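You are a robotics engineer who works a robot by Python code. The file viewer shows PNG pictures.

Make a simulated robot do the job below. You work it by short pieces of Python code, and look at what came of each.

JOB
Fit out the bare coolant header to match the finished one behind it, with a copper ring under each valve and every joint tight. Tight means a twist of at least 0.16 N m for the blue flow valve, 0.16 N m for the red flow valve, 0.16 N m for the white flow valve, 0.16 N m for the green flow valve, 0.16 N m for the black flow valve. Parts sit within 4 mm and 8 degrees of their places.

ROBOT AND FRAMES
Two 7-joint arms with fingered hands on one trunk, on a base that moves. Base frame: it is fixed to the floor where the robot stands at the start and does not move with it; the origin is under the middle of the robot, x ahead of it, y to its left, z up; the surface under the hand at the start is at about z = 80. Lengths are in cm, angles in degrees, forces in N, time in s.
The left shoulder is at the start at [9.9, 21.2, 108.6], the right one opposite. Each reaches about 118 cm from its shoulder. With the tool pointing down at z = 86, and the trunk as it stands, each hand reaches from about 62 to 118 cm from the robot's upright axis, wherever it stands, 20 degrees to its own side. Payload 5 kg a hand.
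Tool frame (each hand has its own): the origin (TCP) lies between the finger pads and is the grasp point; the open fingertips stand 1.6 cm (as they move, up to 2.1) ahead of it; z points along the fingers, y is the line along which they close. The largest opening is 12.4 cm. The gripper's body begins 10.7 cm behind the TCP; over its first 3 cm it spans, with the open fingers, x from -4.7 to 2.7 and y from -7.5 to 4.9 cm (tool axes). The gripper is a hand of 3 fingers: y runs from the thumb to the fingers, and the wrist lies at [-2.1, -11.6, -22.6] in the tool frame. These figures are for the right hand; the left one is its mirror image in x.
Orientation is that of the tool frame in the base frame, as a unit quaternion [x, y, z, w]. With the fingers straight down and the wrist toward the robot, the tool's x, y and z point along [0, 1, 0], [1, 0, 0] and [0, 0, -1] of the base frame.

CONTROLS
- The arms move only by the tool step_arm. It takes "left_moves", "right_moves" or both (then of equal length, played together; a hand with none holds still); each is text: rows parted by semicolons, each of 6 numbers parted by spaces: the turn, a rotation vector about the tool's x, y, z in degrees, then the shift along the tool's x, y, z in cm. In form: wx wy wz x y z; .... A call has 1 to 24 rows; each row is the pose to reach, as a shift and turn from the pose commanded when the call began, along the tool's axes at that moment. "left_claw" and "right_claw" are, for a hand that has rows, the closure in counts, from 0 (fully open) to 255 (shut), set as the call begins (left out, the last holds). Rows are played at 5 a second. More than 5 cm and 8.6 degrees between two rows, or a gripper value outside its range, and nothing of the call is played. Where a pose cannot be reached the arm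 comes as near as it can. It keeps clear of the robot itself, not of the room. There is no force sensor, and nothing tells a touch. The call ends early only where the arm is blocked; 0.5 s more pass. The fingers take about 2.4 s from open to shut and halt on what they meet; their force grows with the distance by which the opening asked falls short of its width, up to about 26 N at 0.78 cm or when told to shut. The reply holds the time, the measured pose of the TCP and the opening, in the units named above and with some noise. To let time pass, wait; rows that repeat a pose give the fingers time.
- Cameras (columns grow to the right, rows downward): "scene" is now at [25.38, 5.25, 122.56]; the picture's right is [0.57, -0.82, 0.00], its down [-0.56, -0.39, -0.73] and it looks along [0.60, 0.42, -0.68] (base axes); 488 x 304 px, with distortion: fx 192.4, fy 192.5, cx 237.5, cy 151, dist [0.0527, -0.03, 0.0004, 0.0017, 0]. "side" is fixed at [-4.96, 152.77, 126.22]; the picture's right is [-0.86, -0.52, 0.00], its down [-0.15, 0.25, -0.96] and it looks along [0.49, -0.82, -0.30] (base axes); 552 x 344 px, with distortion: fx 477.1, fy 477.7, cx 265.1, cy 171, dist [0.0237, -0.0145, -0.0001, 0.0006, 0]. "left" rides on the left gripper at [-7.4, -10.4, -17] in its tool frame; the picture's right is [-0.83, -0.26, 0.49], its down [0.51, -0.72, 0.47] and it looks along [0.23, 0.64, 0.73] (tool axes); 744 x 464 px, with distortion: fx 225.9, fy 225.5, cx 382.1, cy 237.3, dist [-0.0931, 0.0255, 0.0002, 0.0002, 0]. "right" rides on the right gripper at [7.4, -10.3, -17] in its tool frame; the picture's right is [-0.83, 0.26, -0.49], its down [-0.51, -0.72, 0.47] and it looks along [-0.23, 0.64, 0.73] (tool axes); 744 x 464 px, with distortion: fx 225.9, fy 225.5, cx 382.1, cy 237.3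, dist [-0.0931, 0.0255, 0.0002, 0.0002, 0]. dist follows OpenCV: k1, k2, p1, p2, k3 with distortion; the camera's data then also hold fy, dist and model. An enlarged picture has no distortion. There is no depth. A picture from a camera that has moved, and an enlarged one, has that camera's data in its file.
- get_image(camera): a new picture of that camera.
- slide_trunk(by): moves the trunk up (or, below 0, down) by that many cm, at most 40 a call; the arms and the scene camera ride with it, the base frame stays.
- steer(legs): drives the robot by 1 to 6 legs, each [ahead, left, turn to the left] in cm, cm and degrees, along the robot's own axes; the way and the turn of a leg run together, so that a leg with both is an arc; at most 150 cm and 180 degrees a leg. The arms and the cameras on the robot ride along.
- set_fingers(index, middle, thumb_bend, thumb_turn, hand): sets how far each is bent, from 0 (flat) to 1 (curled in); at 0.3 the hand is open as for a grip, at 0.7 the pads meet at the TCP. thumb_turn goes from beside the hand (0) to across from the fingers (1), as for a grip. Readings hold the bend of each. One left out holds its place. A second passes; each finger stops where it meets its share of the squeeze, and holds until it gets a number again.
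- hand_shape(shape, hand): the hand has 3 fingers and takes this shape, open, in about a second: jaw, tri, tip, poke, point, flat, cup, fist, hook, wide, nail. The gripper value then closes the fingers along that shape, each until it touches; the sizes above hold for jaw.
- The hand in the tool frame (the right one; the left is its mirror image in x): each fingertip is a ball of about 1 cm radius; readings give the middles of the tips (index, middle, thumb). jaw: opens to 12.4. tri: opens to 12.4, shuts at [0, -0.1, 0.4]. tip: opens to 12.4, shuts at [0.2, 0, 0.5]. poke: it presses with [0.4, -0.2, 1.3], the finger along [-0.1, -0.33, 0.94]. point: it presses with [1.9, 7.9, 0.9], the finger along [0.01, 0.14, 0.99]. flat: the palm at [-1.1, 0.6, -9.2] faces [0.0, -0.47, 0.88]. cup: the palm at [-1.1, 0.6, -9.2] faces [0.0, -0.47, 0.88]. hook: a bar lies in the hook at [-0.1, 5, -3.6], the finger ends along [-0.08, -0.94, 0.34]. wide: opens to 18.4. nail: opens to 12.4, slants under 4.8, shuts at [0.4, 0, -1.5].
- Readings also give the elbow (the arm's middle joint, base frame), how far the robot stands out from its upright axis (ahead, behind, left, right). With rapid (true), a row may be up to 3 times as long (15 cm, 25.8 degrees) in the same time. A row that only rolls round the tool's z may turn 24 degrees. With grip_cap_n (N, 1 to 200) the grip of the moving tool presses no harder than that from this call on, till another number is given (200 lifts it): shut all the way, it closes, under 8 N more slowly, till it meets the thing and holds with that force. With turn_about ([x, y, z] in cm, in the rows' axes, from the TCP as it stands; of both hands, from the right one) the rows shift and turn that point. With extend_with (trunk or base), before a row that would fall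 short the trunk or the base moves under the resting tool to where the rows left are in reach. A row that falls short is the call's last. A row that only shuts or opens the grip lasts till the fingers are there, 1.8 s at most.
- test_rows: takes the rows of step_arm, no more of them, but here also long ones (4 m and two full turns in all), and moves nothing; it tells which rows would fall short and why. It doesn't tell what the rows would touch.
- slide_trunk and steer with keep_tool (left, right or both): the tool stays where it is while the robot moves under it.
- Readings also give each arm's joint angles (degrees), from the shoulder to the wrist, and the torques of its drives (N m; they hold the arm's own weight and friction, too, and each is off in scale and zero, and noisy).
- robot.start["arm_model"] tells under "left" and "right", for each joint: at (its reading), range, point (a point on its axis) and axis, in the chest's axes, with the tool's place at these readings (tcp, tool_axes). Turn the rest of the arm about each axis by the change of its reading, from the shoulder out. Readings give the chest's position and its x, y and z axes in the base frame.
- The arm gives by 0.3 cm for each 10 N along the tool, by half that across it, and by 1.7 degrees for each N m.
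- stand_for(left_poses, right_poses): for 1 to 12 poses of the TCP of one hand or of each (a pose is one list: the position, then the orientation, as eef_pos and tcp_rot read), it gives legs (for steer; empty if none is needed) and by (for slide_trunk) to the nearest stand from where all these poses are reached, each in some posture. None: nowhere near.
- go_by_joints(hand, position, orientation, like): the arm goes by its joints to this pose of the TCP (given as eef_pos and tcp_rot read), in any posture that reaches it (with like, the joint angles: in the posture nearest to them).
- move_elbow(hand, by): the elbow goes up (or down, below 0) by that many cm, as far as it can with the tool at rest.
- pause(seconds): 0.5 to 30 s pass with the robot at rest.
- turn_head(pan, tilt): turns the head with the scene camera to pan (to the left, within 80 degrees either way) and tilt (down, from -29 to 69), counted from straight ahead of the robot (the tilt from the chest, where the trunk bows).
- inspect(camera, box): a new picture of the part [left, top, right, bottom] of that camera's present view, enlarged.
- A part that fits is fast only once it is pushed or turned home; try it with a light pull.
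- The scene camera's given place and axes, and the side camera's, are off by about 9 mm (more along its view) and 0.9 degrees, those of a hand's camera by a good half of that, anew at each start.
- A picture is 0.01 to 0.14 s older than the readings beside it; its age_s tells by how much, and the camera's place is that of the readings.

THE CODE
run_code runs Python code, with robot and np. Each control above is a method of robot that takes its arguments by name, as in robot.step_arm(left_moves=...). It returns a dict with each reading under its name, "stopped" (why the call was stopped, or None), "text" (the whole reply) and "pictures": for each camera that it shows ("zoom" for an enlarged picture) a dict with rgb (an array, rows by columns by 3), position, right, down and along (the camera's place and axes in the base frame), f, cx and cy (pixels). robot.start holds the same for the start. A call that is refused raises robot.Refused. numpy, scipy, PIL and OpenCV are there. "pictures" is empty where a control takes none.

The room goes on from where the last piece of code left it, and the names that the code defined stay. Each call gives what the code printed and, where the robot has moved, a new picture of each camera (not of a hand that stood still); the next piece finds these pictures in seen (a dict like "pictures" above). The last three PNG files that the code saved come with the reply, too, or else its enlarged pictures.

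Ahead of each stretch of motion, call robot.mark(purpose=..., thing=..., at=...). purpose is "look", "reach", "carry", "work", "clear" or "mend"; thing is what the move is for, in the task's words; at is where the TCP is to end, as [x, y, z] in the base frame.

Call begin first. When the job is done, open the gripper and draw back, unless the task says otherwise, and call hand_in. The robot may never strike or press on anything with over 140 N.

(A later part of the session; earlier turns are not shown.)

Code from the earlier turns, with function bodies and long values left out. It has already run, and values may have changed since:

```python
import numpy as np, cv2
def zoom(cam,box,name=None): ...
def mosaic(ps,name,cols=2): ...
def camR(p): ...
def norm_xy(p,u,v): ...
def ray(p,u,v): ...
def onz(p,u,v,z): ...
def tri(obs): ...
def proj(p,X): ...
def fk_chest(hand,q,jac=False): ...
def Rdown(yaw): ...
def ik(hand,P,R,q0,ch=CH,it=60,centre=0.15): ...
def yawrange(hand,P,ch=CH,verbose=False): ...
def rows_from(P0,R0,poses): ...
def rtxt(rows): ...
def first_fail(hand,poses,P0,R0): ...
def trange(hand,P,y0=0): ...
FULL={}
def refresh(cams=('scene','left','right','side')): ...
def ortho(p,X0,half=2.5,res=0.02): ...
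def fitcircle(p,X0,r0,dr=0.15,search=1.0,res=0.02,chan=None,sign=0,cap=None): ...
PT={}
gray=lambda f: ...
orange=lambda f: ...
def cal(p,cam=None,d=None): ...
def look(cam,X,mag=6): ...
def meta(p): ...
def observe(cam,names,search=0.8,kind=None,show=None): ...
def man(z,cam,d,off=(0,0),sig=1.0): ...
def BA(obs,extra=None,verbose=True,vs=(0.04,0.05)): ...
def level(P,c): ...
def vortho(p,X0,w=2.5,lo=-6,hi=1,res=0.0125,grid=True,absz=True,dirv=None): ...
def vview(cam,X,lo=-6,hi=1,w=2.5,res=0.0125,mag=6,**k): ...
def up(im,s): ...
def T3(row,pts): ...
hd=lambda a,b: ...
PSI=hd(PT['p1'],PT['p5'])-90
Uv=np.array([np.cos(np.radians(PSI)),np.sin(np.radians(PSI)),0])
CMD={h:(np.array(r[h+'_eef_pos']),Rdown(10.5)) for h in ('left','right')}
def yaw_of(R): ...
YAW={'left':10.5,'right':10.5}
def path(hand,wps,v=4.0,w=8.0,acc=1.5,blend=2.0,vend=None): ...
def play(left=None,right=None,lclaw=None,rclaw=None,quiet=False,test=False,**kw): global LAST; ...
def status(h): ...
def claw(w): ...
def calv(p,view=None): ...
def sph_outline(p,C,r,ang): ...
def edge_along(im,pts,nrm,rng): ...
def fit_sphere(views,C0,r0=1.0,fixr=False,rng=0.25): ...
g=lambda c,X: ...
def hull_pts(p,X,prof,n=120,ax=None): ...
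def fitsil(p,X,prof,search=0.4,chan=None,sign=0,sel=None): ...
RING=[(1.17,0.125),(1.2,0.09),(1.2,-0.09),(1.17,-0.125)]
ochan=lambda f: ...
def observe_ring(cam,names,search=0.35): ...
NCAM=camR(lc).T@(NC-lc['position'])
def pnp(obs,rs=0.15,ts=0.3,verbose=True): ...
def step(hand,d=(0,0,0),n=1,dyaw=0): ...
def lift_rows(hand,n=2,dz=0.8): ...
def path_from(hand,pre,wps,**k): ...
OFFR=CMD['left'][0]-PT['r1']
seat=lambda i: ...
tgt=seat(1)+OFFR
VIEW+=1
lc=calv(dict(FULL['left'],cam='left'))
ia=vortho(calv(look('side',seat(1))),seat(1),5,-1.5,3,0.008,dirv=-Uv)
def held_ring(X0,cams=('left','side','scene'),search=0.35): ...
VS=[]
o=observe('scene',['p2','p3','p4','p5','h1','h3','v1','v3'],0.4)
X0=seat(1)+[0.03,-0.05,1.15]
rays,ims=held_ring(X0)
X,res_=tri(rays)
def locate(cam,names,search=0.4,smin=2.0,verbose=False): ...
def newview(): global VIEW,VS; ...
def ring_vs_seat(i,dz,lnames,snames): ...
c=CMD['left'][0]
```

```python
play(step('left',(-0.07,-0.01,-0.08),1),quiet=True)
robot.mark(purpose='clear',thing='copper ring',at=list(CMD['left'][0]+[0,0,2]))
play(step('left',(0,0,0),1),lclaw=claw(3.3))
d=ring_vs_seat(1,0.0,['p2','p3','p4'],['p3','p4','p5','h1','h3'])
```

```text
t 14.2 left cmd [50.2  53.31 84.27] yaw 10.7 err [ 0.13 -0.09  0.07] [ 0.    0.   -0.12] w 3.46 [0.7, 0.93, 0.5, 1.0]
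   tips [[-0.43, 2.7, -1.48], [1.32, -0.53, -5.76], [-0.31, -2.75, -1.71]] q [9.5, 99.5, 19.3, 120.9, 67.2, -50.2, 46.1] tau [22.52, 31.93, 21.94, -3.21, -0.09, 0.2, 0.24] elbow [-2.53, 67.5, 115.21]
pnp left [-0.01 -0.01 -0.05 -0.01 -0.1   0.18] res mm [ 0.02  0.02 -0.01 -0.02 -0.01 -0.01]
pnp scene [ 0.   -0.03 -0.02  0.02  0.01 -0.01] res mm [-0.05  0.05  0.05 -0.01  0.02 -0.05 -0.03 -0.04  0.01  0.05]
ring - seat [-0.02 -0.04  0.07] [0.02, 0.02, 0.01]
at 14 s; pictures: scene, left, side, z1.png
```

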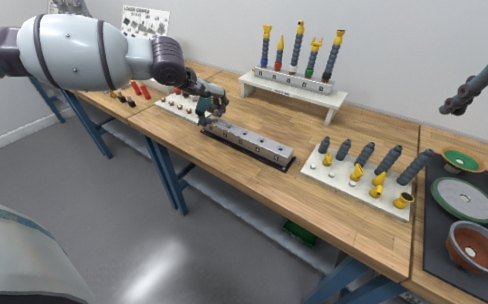

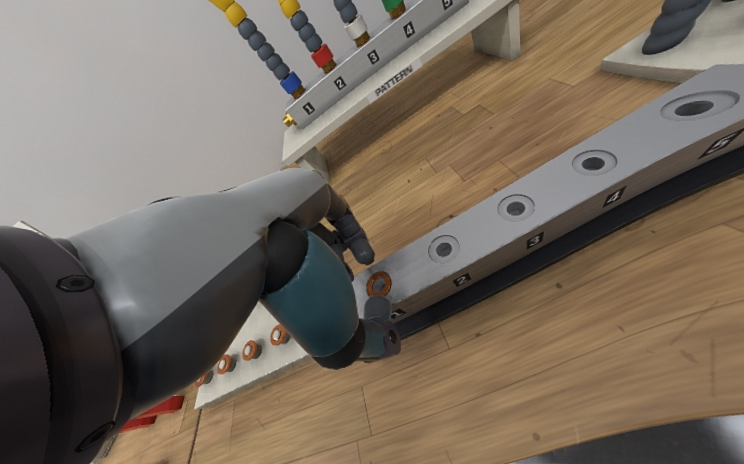

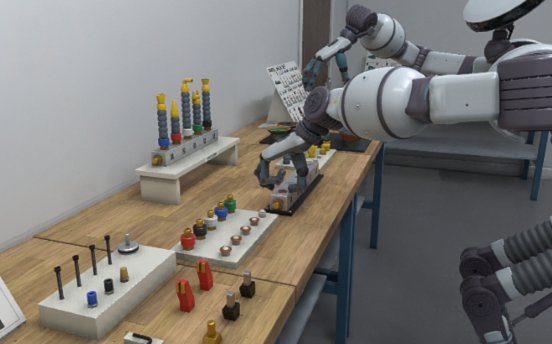

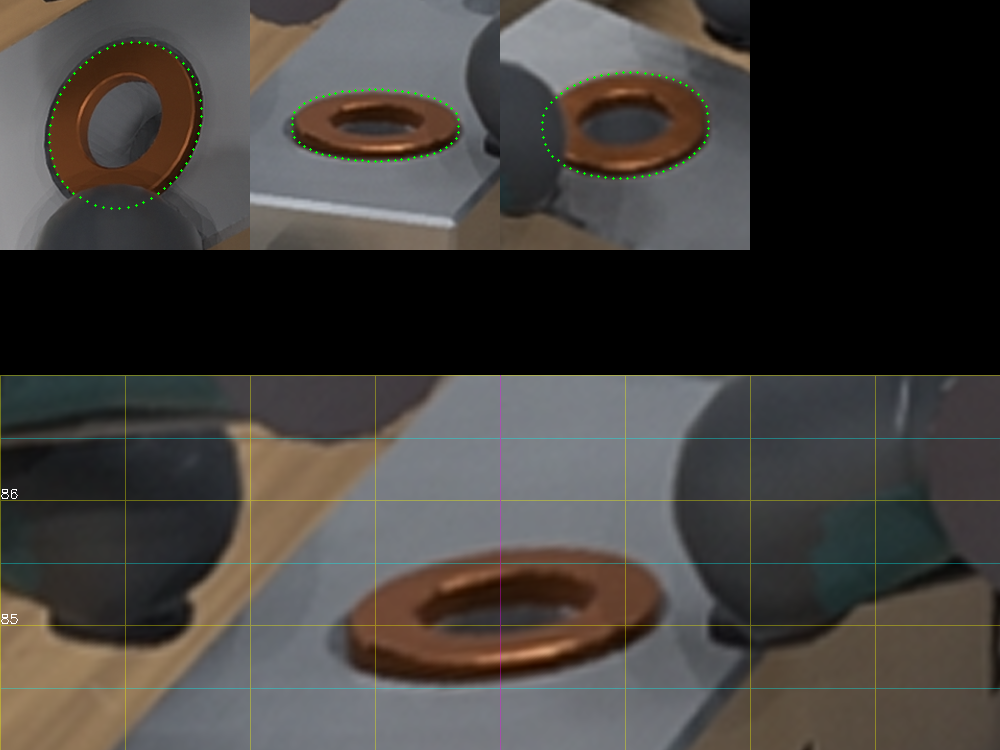

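```python
import io,contextlib
def quiet(f,*a,**k):
    with contextlib.redirect_stdout(io.StringIO()): return f(*a,**k)
def inview(cam,n,m=25):
    p=cal(FULL[cam],cam);Y=camR(p).T@(PT[n]-p['position'])
    if Y[2]<=0 or np.hypot(*(Y[:2]/Y[2]))>2.0: return False
    u,v=proj(p,PT[n])[0];H,W=p['rgb'].shape[:2];return m<u<W-m and m<v<H-m
def locate(cam,names,search=0.4):
    o=[]
    for n in names:
        if not inview(cam,n): continue
        if n[0] in 'rs':
            z=look(cam,PT[n]);zc=cal(z);uv,s,im=fitsil(zc,PT[n],RING,search,chan=lambda f:200*(f[...,0]-f[...,2])/(f.sum(-1)+40),sign=-1)
            VS.append(cv2.resize(im,(170,170)))
            if s>1.5: o.append(dict(p=meta(z),n=n,xy=norm_xy(z,*uv)))
        else:
            q=quiet(observe,cam,[n],search)[0]
            if q['s']>2.2: o.append(q)
    print(cam,[q['n'] for q in o],end=' ')
    if o: pnp(o,rs=0.07)
    return o
def campt(hand,Xc):
    lc=calv(dict(FULL[hand],cam=hand));return lc['position']+camR(lc)@Xc
WANT=np.array([0.05,0.08,-0.03])
def reach_ring(k,ports):
    c=CMD['left'][0];t=PT['r%d'%k]+OFFR
    robot.mark(purpose='reach',thing='copper ring',at=list(t))
    play(path('left',[(c+[0,0,2.5],PSI),(np.r_[t[:2],c[2]+2.5],PSI),(t+[0,0,1.5],PSI)],vend=0.9),quiet=True)
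    newview();locate('left',ports+['r%d'%j for j in range(k,6) if j!=k+1]+['v%d'%j for j in range(1,k)])
    d=campt('left',NCAM)-PT['r%d'%k]-WANT;print('hover',d)
    c=CMD['left'][0]
    play(path('left',[(c-d*[1,1,0.5],PSI),(c-d,PSI)],v=0.8),quiet=True)
    newview();locate('left',ports+['r%d'%j for j in range(k,6) if j!=k+1]+['v%d'%j for j in range(1,k)])
    d=campt('left',NCAM)-PT['r%d'%k]-WANT;print('down',d);status('left')
    ia=vortho(calv(look('side',PT['r%d'%k])),PT['r%d'%k],4,-1,2,0.008,dirv=-Uv)
    mosaic([np.hstack(VS),ia],'z1.png',1)
    return d
d=reach_ring(2,['p2','p3'])
```

```text
left ['p2', 'r2', 'r5', 'v1'] pnp left [ 0.06  0.11 -0.01 -0.04  0.11  0.06] res mm [ 0.07  0.02 -0.03 -0.03  0.09 -0.03 -0.15  0.04]
hover [ 0.07 -0.07  1.39]
left ['p2', 'r2', 'r5', 'v1'] pnp left [ 0.04  0.1  -0.04 -0.08  0.21  0.04] res mm [ 0.07  0.01 -0.01 -0.07  0.09 -0.01 -0.29  0.08]
down [-0.02 -0.01  0.14]
t 17.2 left cmd [49.17 68.26 82.32] yaw 10.7 err [-0.03 -0.11  0.09] [-0.07 -0.09 -0.12] w 3.36 [0.7, 0.93, 0.5, 1.0]
   tips [[-0.45, 2.73, -1.56], [1.36, -0.56, -5.7], [-0.31, -2.75, -1.71]] q [16.7, 88.0, 16.2, 104.9, 76.5, -51.8, 18.3] tau [20.5, 38.62, 24.07, -1.51, 0.18, 0.43, 0.14] elbow [-6.91, 67.47, 106.94]
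at 17 s; pictures: scene, left, side, z1.png
```

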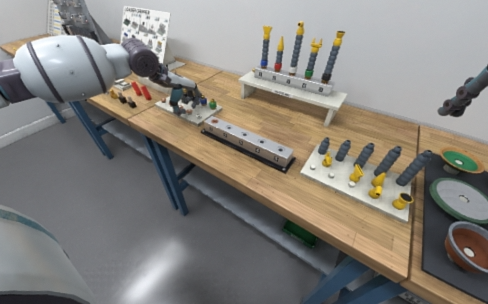

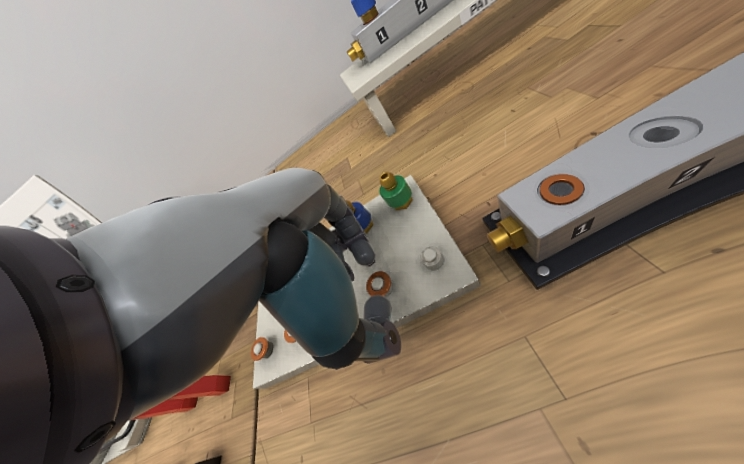

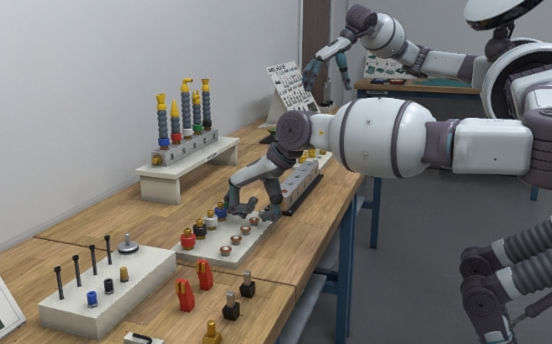

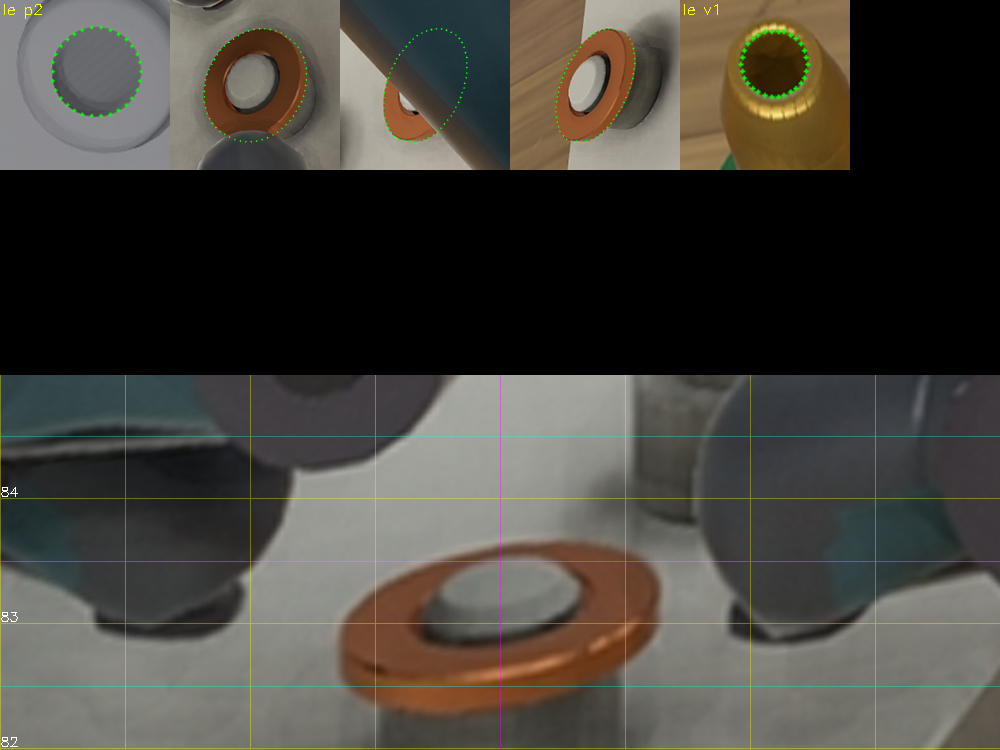

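```python
def pinch_ring(k,d):
    play(step('left',-d*[0.7,0.7,1],7),lclaw=255,grip_cap_n=5)
    newview()
    ia=vortho(calv(look('side',PT['r%d'%k])),PT['r%d'%k],4,-1,2,0.008,dirv=-Uv)
    mosaic([ia,look('left',PT['r%d'%k],6)],'z1.png',1)
pinch_ring(2,d)
```

```text
t 19.0 left cmd [49.19 68.27 82.18] yaw 10.7 err [ 0.12 -0.25  0.03] [ 0.    0.   -0.12] w 1.42 [0.73, 0.97, 0.5, 1.0]
   tips [[-0.55, 1.54, -1.46], [1.26, -0.52, -6.48], [-0.28, -2.12, -1.62]] q [16.5, 88.4, 15.9, 104.8, 76.6, -51.3, 18.5] tau [20.22, 36.88, 22.5, -1.57, 0.12, -0.11, 0.11] elbow [-6.62, 67.21, 107.29]
at 19 s; pictures: scene, left, side, z1.png
```

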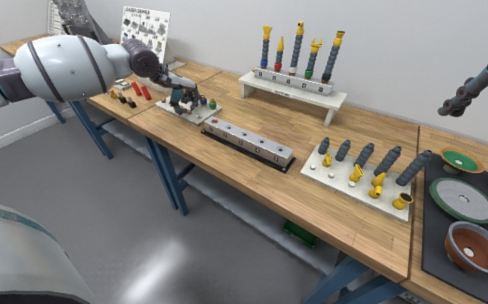

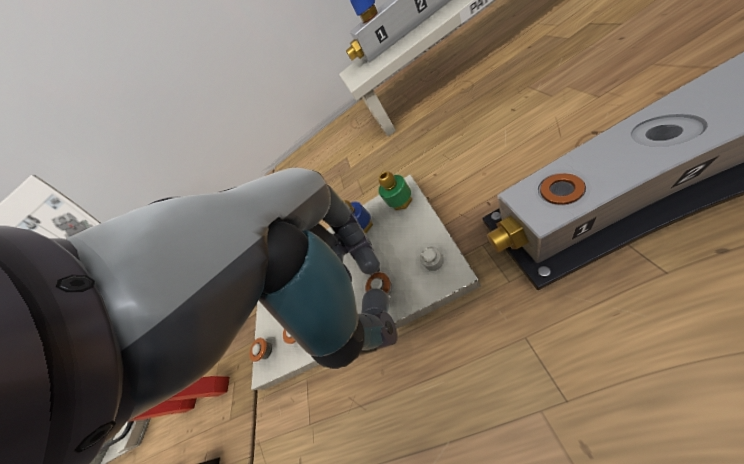

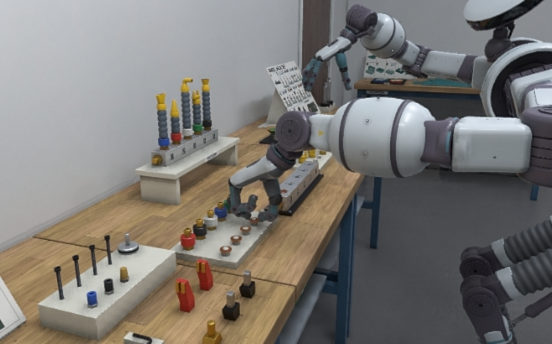

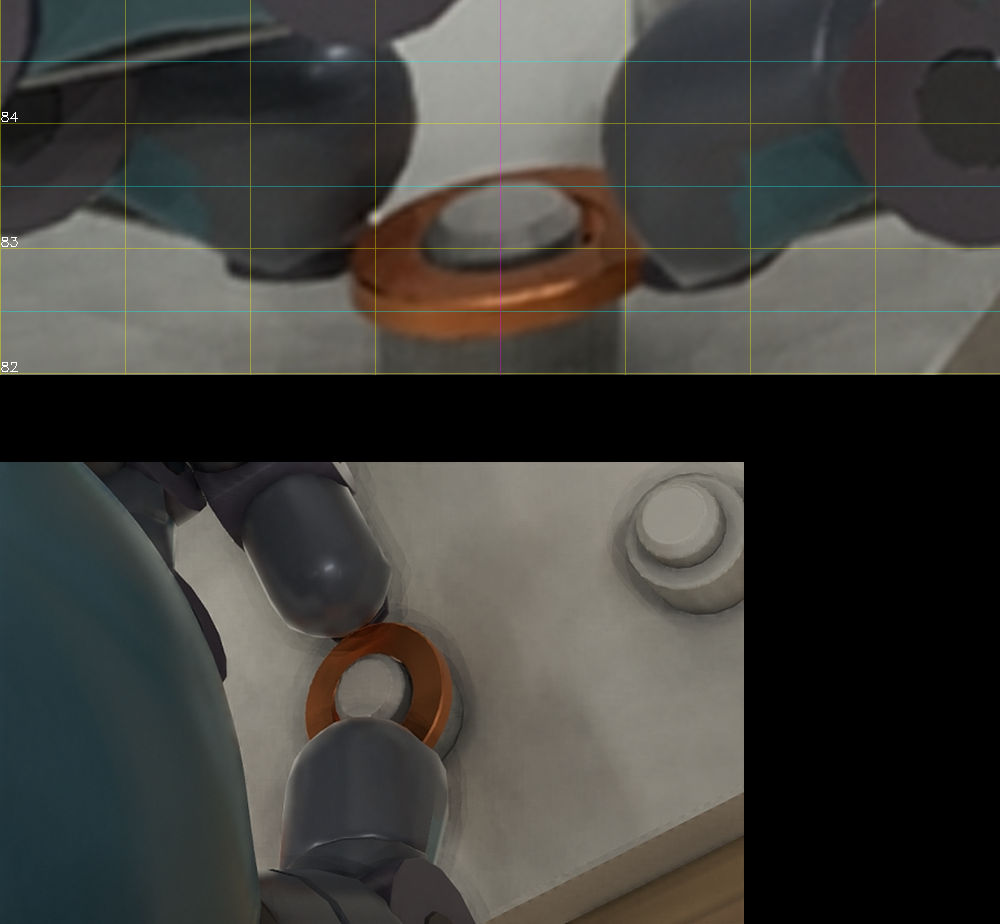

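```python
OFFS=np.array([0.22,0.5,-0.73])
PT['s1']=np.array([PT['p1'][0]-0.02,PT['p1'][1]-0.04,85.07])
def feats(i):
    l=['p%d'%j for j in range(i+1,min(6,i+4))]+(['h1','h2','h3'] if i>=3 else [])
    s=['p%d'%j for j in range(i+2,6)]+['h1','h2','h3','h5']
    return l,s
def carry_ring(i):
    c=CMD['left'][0];t=seat(i)+OFFS
    robot.mark(purpose='carry',thing='copper ring',at=list(t))
    play(path_from('left',lift_rows('left'),[(np.r_[c[:2],t[2]+2.5],PSI),(t+[0,0,2.5],PSI),(t+[0,0,0.8],PSI)],v=3.5,vend=0.7),quiet=True)
    d=ring_vs_seat(i,0.92,*feats(i))
    if np.abs(d[:2]).max()>0.45 or abs(d[2]-0.9)>0.4: print('unexpected');return None
    c=CMD['left'][0];m=d-[0,0,0.13]
    play(path('left',[(c-m*[1,1,0.45],PSI),(c-m,PSI)],v=0.5))
    return ring_vs_seat(i,0.15,*feats(i))
d=carry_ring(2)
```

```text
left ['p3', 'p4', 'p5'] pnp left [-0.01 -0.   -0.03  0.01 -0.07  0.13] res mm [ 0.02  0.05  0.01 -0.02 -0.03 -0.03]
scene ['p4', 'p5', 'h1', 'h2', 'h3', 'h5'] pnp scene [-0.01 -0.   -0.01 -0.03 -0.01  0.01] res mm [ 0.01  0.03  0.06 -0.06 -0.09 -0.04 -0.03  0.06 -0.01  0.02  0.05 -0.02]
ring - seat [-0.16 -0.25  0.91] [0.04, 0.12, 0.09]
t 22.9 left cmd [51.55 47.23 84.29] yaw 10.7 err [0.03 0.   0.09] [-0.07 -0.09 -0.12] w 1.37 [0.73, 0.99, 0.5, 1.0]
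   tips [[-0.52, 1.45, -1.29], [1.32, -0.39, -6.79], [-0.18, -2.07, -1.61]] q [2.1, 107.6, 23.5, 124.7, 62.7, -48.1, 59.6] tau [23.32, 26.29, 20.07, -3.99, -0.2, -0.24, 0.27] elbow [1.91, 66.68, 119.91]
left ['p3', 'p4', 'p5'] pnp left [-0.   -0.    0.   -0.07  0.08  0.13] res mm [-0.01  0.01  0.01 -0.02 -0.01  0.01]
scene ['p4', 'p5', 'h1', 'h2', 'h3', 'h5'] pnp scene [-0.    0.   -0.   -0.03 -0.   -0.  ] res mm [ 0.03  0.03  0.04 -0.04 -0.06 -0.04 -0.04  0.04 -0.02  0.01  0.06 -0.  ]
ring - seat [0.01 0.06 0.17] [0.05, 0.02, 0.05]
at 23 s; pictures: scene, left, side, z1.png
```

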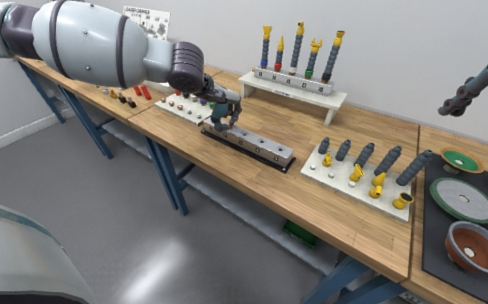

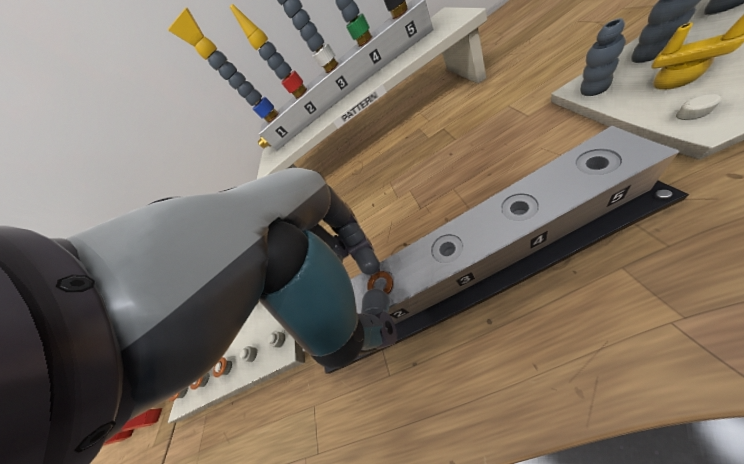

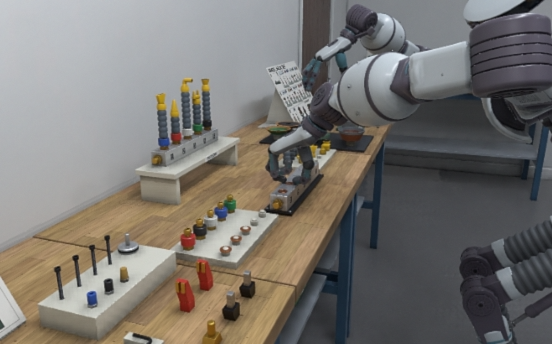

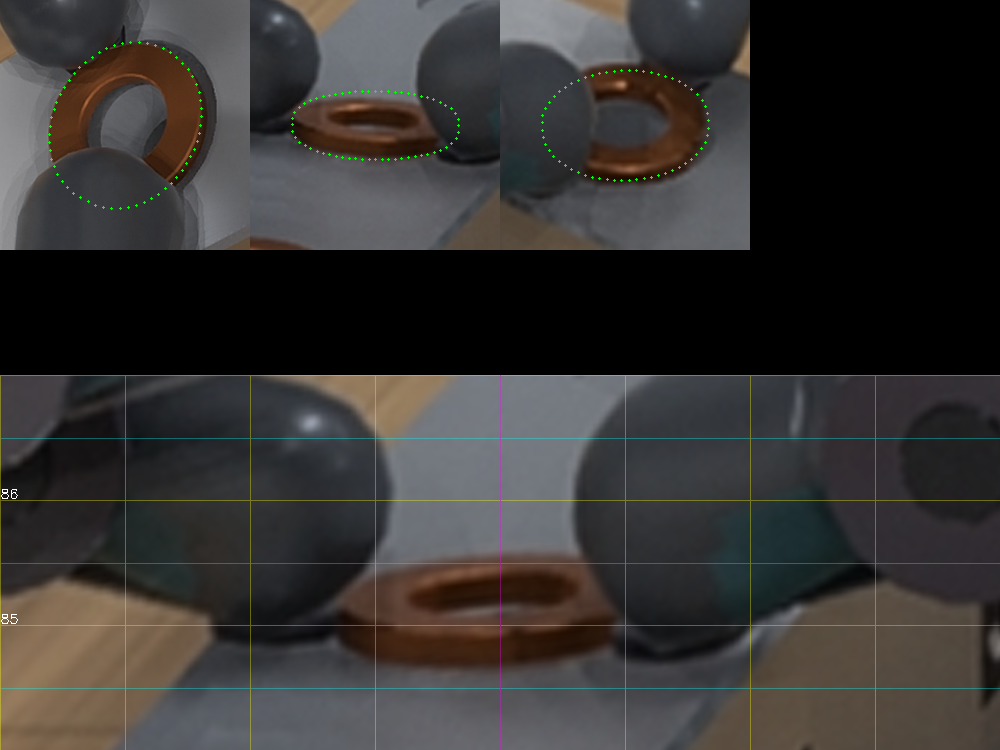

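```python
def release_ring(i,d):
    if np.abs(d[:2]).max()>0.05: play(step('left',(-d[0],-d[1],0),1),quiet=True)
    robot.mark(purpose='clear',thing='copper ring',at=list(CMD['left'][0]+[0,0,2]))
    play(step('left',(0,0,0),1),lclaw=claw(3.3))
    return ring_vs_seat(i,0.05,*feats(i))
d=release_ring(2,d)
```

```text
t 25.0 left cmd [51.54 47.17 84.29] yaw 10.7 err [-0.08 -0.08  0.04] [ 0.    0.   -0.12] w 3.43 [0.7, 0.93, 0.5, 1.0]
   tips [[-0.35, 2.76, -1.41], [1.36, -0.43, -5.66], [-0.31, -2.66, -1.64]] q [2.2, 107.6, 23.5, 124.9, 62.6, -48.3, 59.7] tau [23.87, 27.2, 20.91, -4.13, -0.34, -0.03, 0.13] elbow [2.15, 66.25, 120.02]
left ['p3', 'p4', 'p5'] pnp left [ 0.   -0.    0.01 -0.08  0.    0.07] res mm [-0.02 -0.02  0.02 -0.01  0.    0.03]
scene ['p4', 'p5', 'h1', 'h2', 'h3', 'h5'] pnp scene [-0.    0.01 -0.   -0.03  0.   -0.  ] res mm [ 0.04  0.04  0.03 -0.05 -0.08 -0.04 -0.03  0.04 -0.05  0.01  0.08  0.  ]
ring - seat [-0.06 -0.02  0.09] [0.03, 0.02, 0.02]
at 25 s; pictures: scene, left, side, z1.png
```

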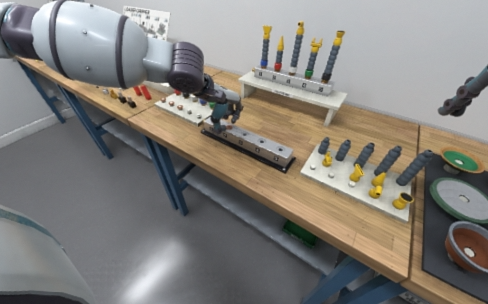

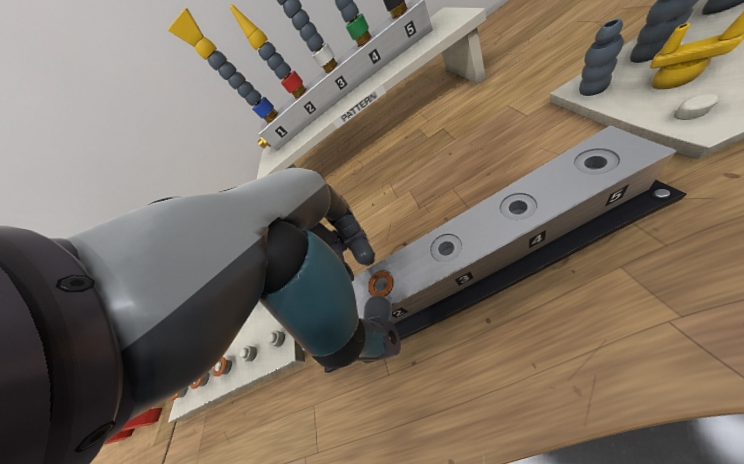

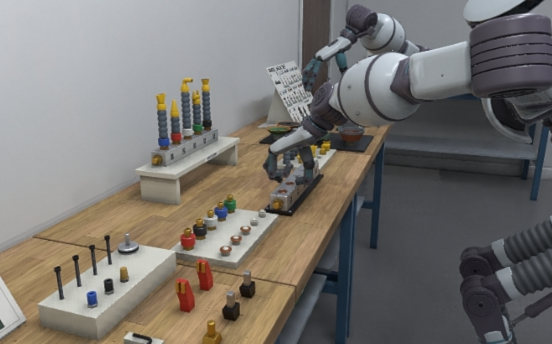

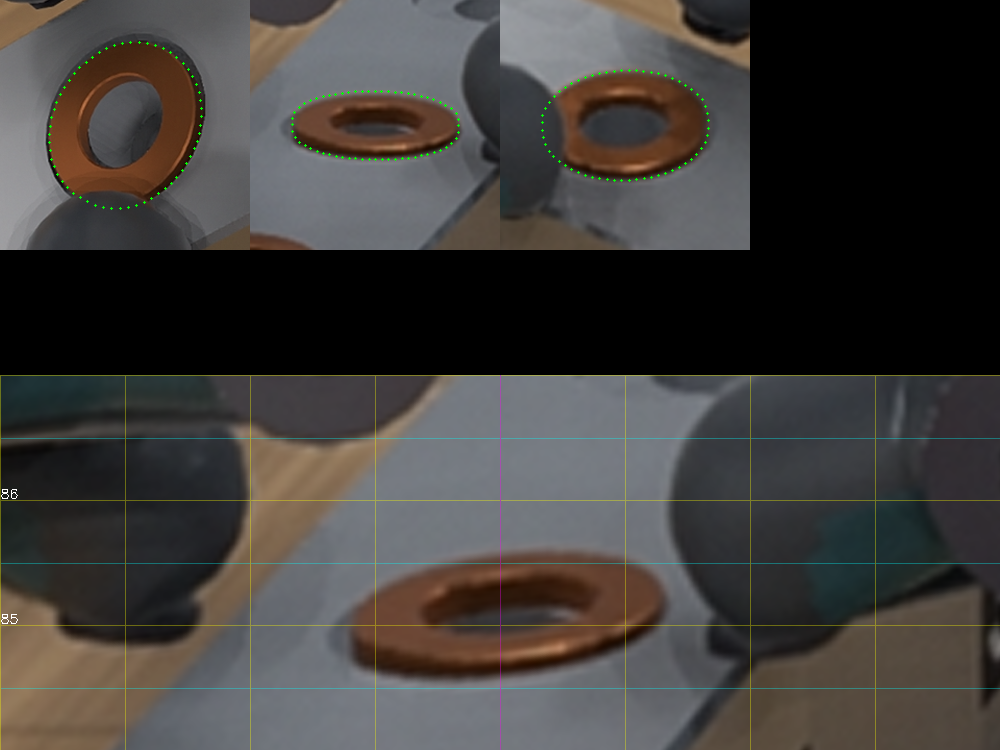

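```python
PT['s2']=seat(2)+d
OFFR=np.array([0.2,0.42,-0.77]);WANT=np.array([0.05,0.08,0.01]);OFFS=np.array([0.38,0.7,-0.71])
d=reach_ring(3,['s1'])
```

```text
left ['s1', 'r3', 'v1', 'v2'] pnp left [-0.01  0.02 -0.03 -0.04  0.08  0.08] res mm [ 0.05 -0.02  0.06 -0.15 -0.03  0.05 -0.09  0.09]
hover [-0.01 -0.1   1.46]
left ['s1', 'r3', 'v1', 'v2'] pnp left [ 0.    0.01 -0.02 -0.05  0.06  0.03] res mm [ 0.07  0.02  0.09 -0.2  -0.04  0.04 -0.13  0.08]
down [-0.07  0.15 -0.  ]
t 28.6 left cmd [48.21 73.49 82.26] yaw 10.7 err [ 0.12 -0.09  0.01] [ 0.    0.   -0.12] w 3.37 [0.7, 0.93, 0.5, 1.0]
   tips [[-0.35, 2.76, -1.41], [1.36, -0.43, -5.66], [-0.31, -2.66, -1.64]] q [18.5, 85.3, 17.0, 98.6, 80.2, -53.4, 9.0] tau [19.99, 40.11, 23.4, -0.46, 0.48, 0.43, 0.14] elbow [-7.47, 67.42, 104.86]
at 29 s; pictures: scene, left, side, z1.png
```

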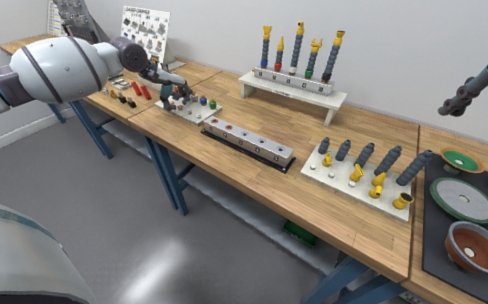

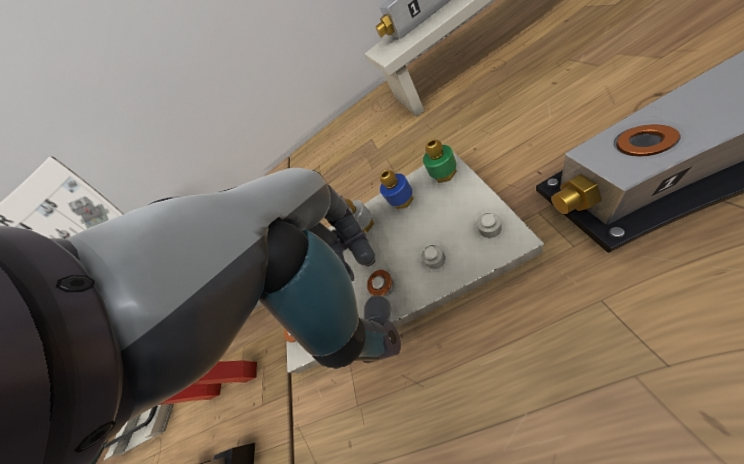

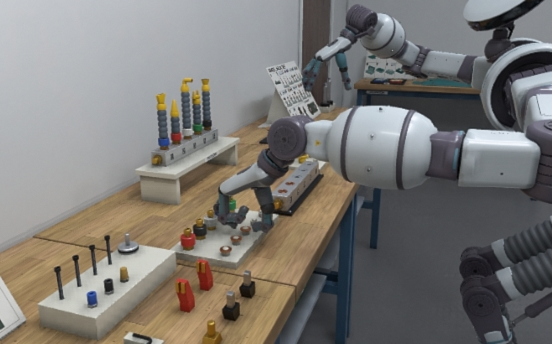

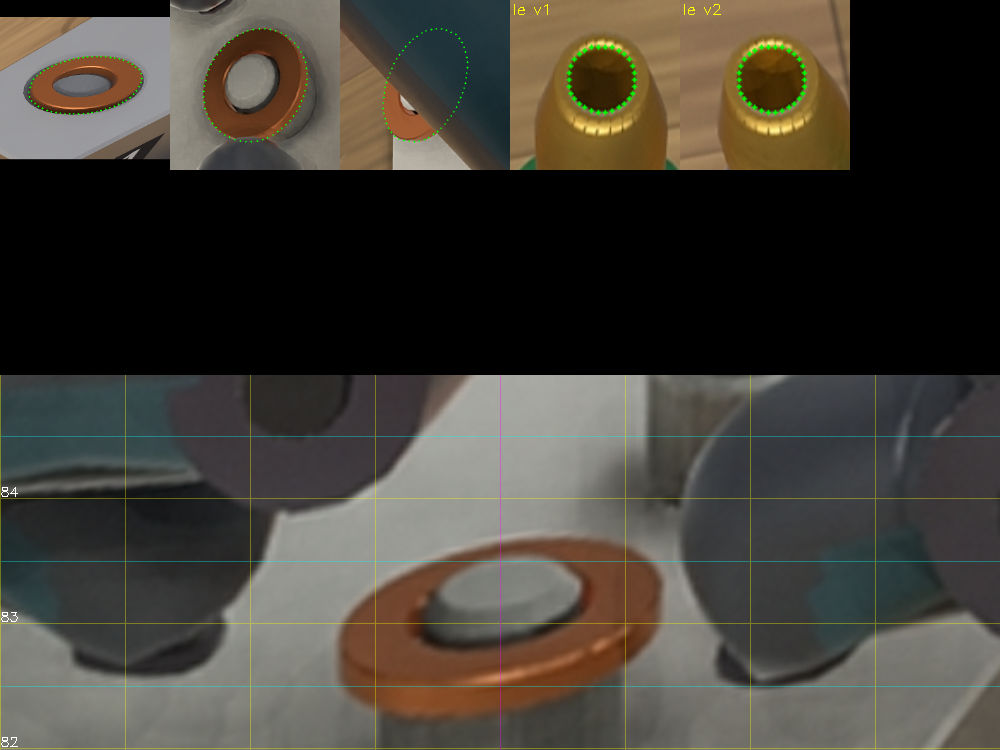

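```python
pinch_ring(3,d-[0,0,0.02])
```

```text
t 30.4 left cmd [48.27 73.38 82.28] yaw 10.7 err [0.08 0.05 0.07] [ 0.    0.   -0.12] w 0.97 [0.73, 0.93, 0.51, 1.0]
   tips [[-0.52, 1.59, -1.4], [1.36, -0.43, -5.66], [-0.31, -1.37, -1.71]] q [18.6, 85.6, 16.9, 98.6, 80.3, -53.4, 9.1] tau [20.18, 41.21, 22.55, -1.29, 0.58, 0.24, 0.24] elbow [-7.21, 67.18, 105.09]
at 30 s; pictures: scene, left, side, z1.png
```

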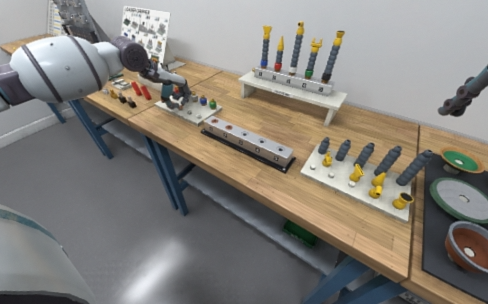

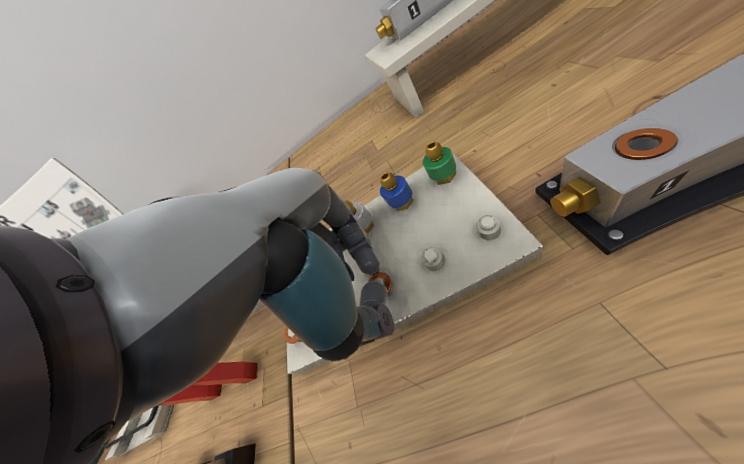

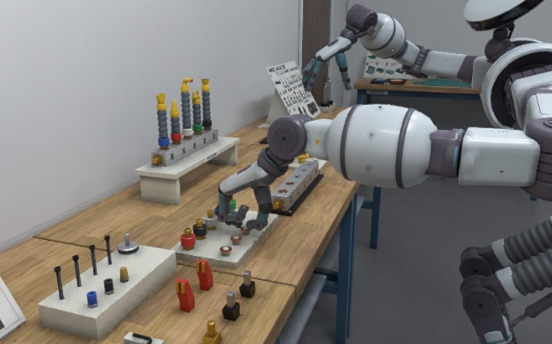

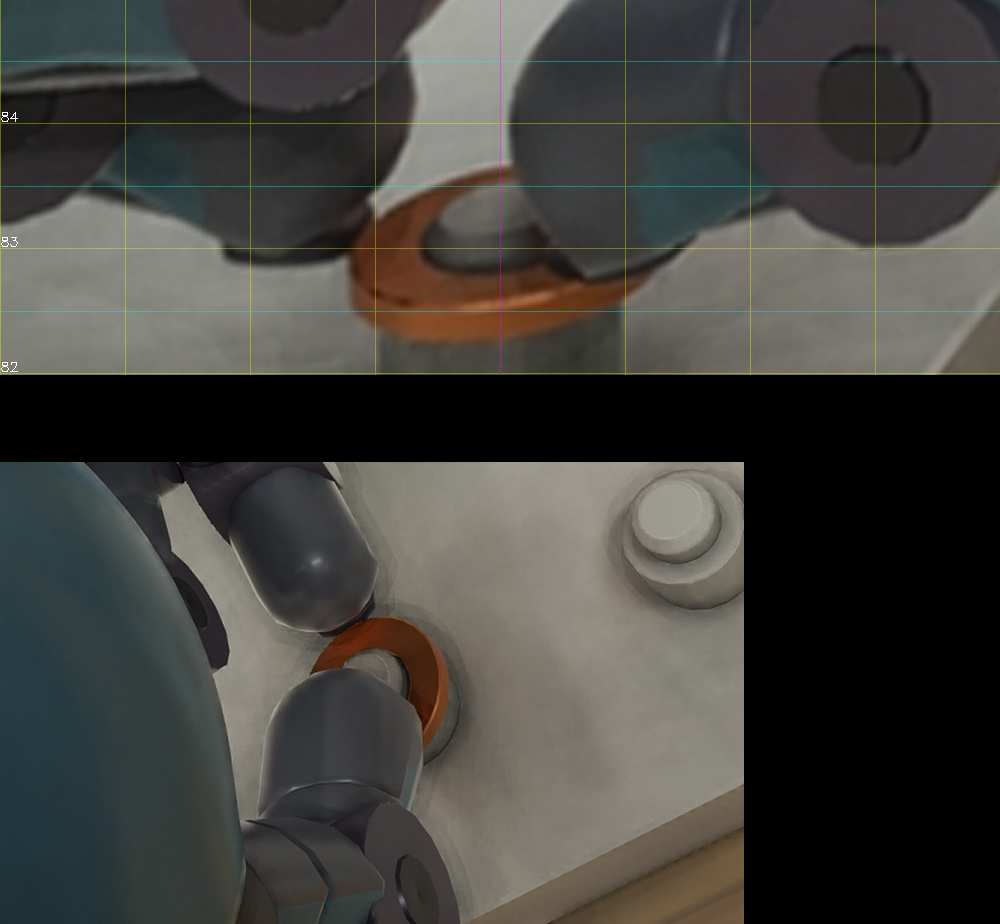

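```python
locate('left',['s1','v1','v2']);print('failed pinch at',campt('left',NCAM)-PT['r3'])
robot.mark(purpose='mend',thing='copper ring',at=list(CMD['left'][0]+[0,0,-0.12]))
play(step('left',(0,0,0),1),lclaw=claw(3.0),quiet=True)
play(step('left',(0,-0.03,-0.12),1))
newview();locate('left',['s1','v1','v2','r3']);print('now',campt('left',NCAM)-PT['r3'])
mosaic([vortho(calv(look('side',PT['r3'])),PT['r3'],4,-1,2,0.008,dirv=-Uv)],'z1.png',1)
```

```text
left ['s1', 'v1', 'v2'] pnp left [-0.02  0.01 -0.02  0.    0.05 -0.02] res mm [-0.01 -0.05  0.04  0.02 -0.03  0.03]
failed pinch at [0.05 0.13 0.16]
t 31.8 left cmd [48.27 73.35 82.16] yaw 10.7 err [-0.01 -0.1  -0.04] [ 0.    0.   -0.12] w 3.03 [0.71, 0.93, 0.5, 1.0]
   tips [[-0.32, 2.49, -1.38], [1.36, -0.43, -5.66], [-0.24, -2.62, -1.71]] q [18.5, 85.1, 17.2, 98.9, 79.8, -53.6, 9.2] tau [20.55, 40.5, 23.75, 0.29, 0.33, 0.52, 0.21] elbow [-7.41, 67.42, 104.85]
left ['s1', 'v1', 'v2', 'r3'] pnp left [ 0.02  0.01  0.02 -0.12 -0.13 -0.05] res mm [ 0.08  0.05 -0.    0.02 -0.11  0.09  0.02 -0.81]
now [0.05 0.09 0.04]
at 32 s; pictures: scene, left, side, z1.png
```

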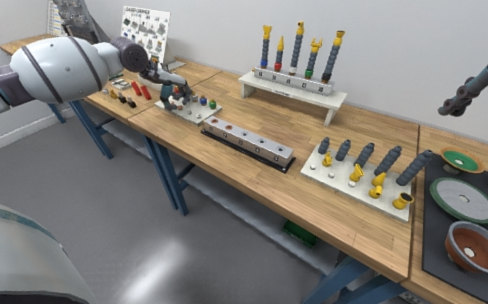

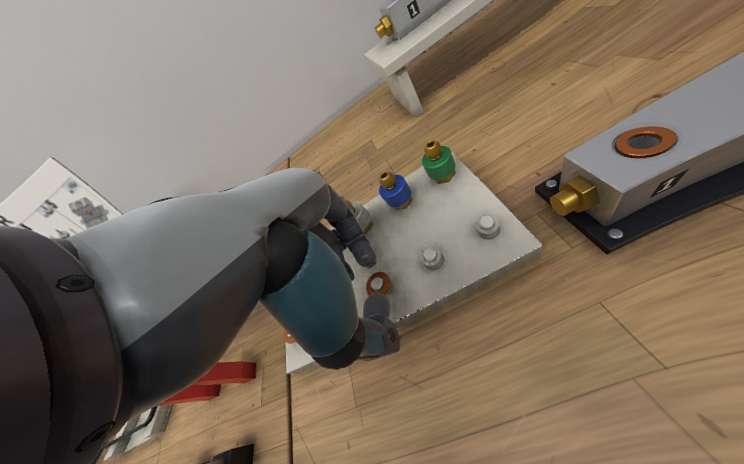

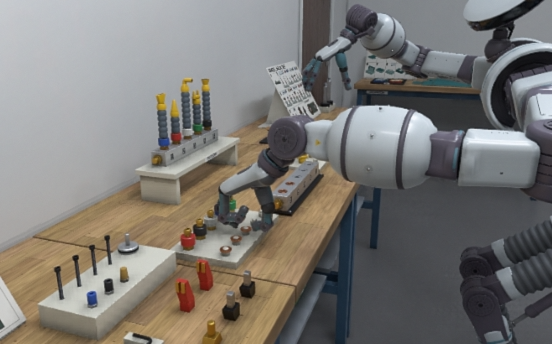

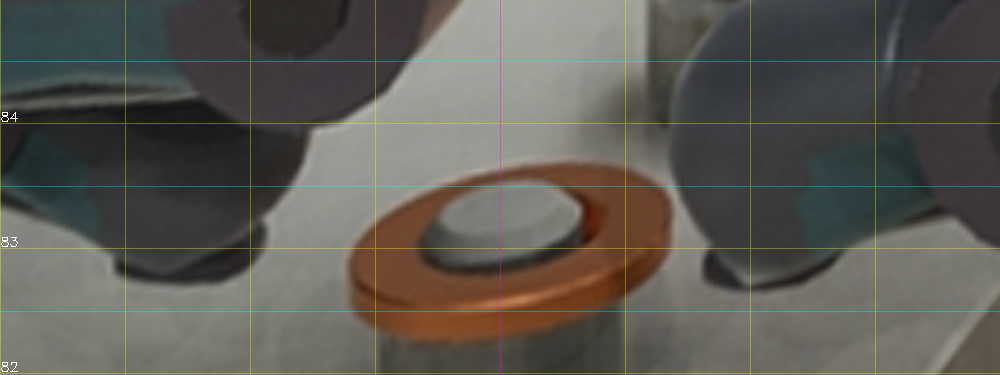

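```python
pinch_ring(3,np.array([0,0,0.06]))
locate('left',['s1','v1','v2']);print('pinch at',campt('left',NCAM)-PT['r3'])
```

```text
t 34.2 left cmd [48.27 73.35 82.1 ] yaw 10.7 err [0.01 0.03 0.12] [ 0.    0.   -0.12] w 1.43 [0.73, 1.0, 0.5, 1.0]
   tips [[-0.48, 1.54, -1.34], [1.27, -0.33, -6.9], [-0.27, -2.08, -1.71]] q [18.5, 85.3, 17.0, 98.8, 80.0, -53.4, 9.3] tau [19.08, 39.27, 22.24, 0.15, 0.53, -0.28, 0.17] elbow [-7.3, 67.2, 104.85]
left ['s1', 'v1', 'v2'] pnp left [-0.01 -0.   -0.01 -0.13  0.09 -0.06] res mm [-0.01 -0.02  0.04 -0.   -0.04  0.02]
pinch at [ 0.06  0.05 -0.  ]
at 34 s; pictures: scene, left, side, z1.png
```

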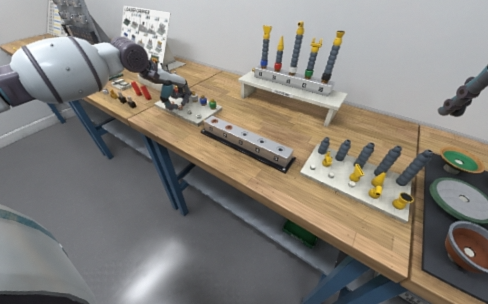

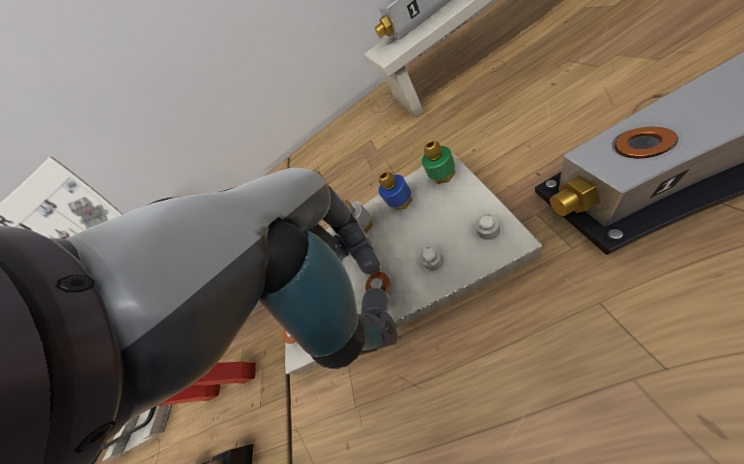

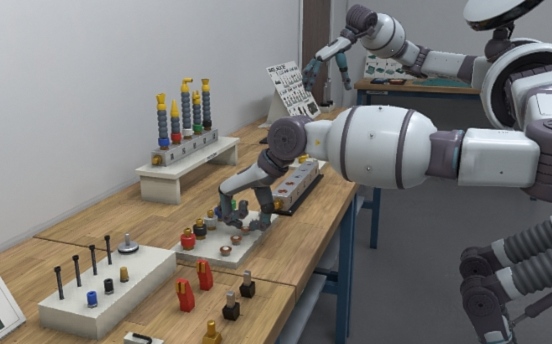

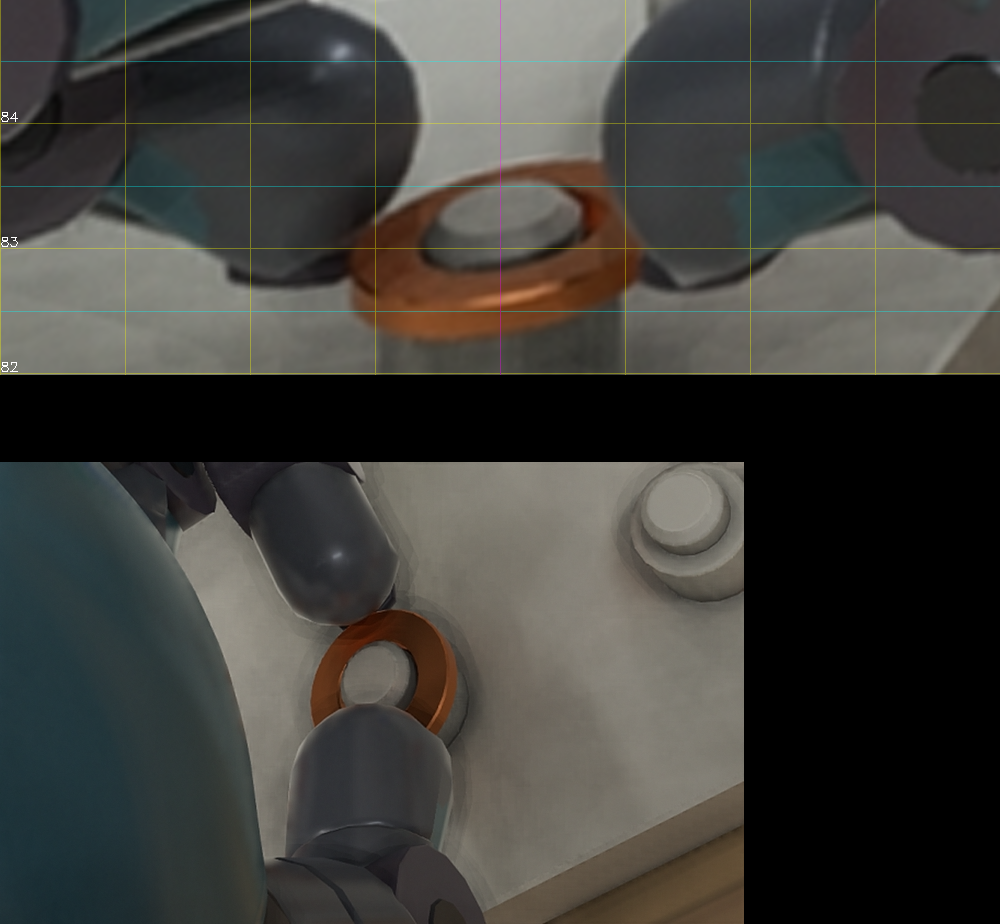

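```python
d=carry_ring(3)
```

```text
left ['p4', 'p5', 'h1', 'h2'] pnp left [-0.   -0.   -0.   -0.21  0.05  0.17] res mm [-0.   -0.01 -0.01  0.02  0.03  0.01 -0.02 -0.01]
scene ['p5', 'h1', 'h2', 'h3', 'h5'] pnp scene [ 0.   -0.    0.   -0.04 -0.01 -0.01] res mm [ 0.1  -0.01 -0.07 -0.05 -0.04  0.05 -0.05  0.    0.08  0.01]
ring - seat [-0.    0.28  0.97] [0.03, 0.03, 0.02]
t 38.6 left cmd [52.75 40.6  84.25] yaw 10.7 err [ 0.06 -0.14  0.19] [ 0.    0.   -0.12] w 1.4 [0.73, 1.0, 0.5, 1.0]
   tips [[-0.44, 1.55, -1.38], [1.27, -0.33, -6.9], [-0.27, -2.08, -1.71]] q [-1.8, 117.0, 26.7, 128.2, 59.2, -47.9, 73.4] tau [26.41, 21.57, 19.25, -4.2, -0.18, -0.34, 0.09] elbow [7.91, 64.11, 124.59]
left ['p4', 'p5', 'h1'] pnp left [ 0.01  0.   -0.02  0.08 -0.16  0.02] res mm [ 0.05 -0.04 -0.02  0.08 -0.03 -0.04]
scene ['p5', 'h1', 'h2', 'h3', 'h5'] pnp scene [ 0.    0.    0.02 -0.02  0.01 -0.03] res mm [ 0.09 -0.03 -0.05 -0.04 -0.04  0.05 -0.08  0.    0.09  0.02]
ring - seat [ 0.1  -0.04  0.24] [0.03, 0.04, 0.02]
at 39 s; pictures: scene, left, side, z1.png
```

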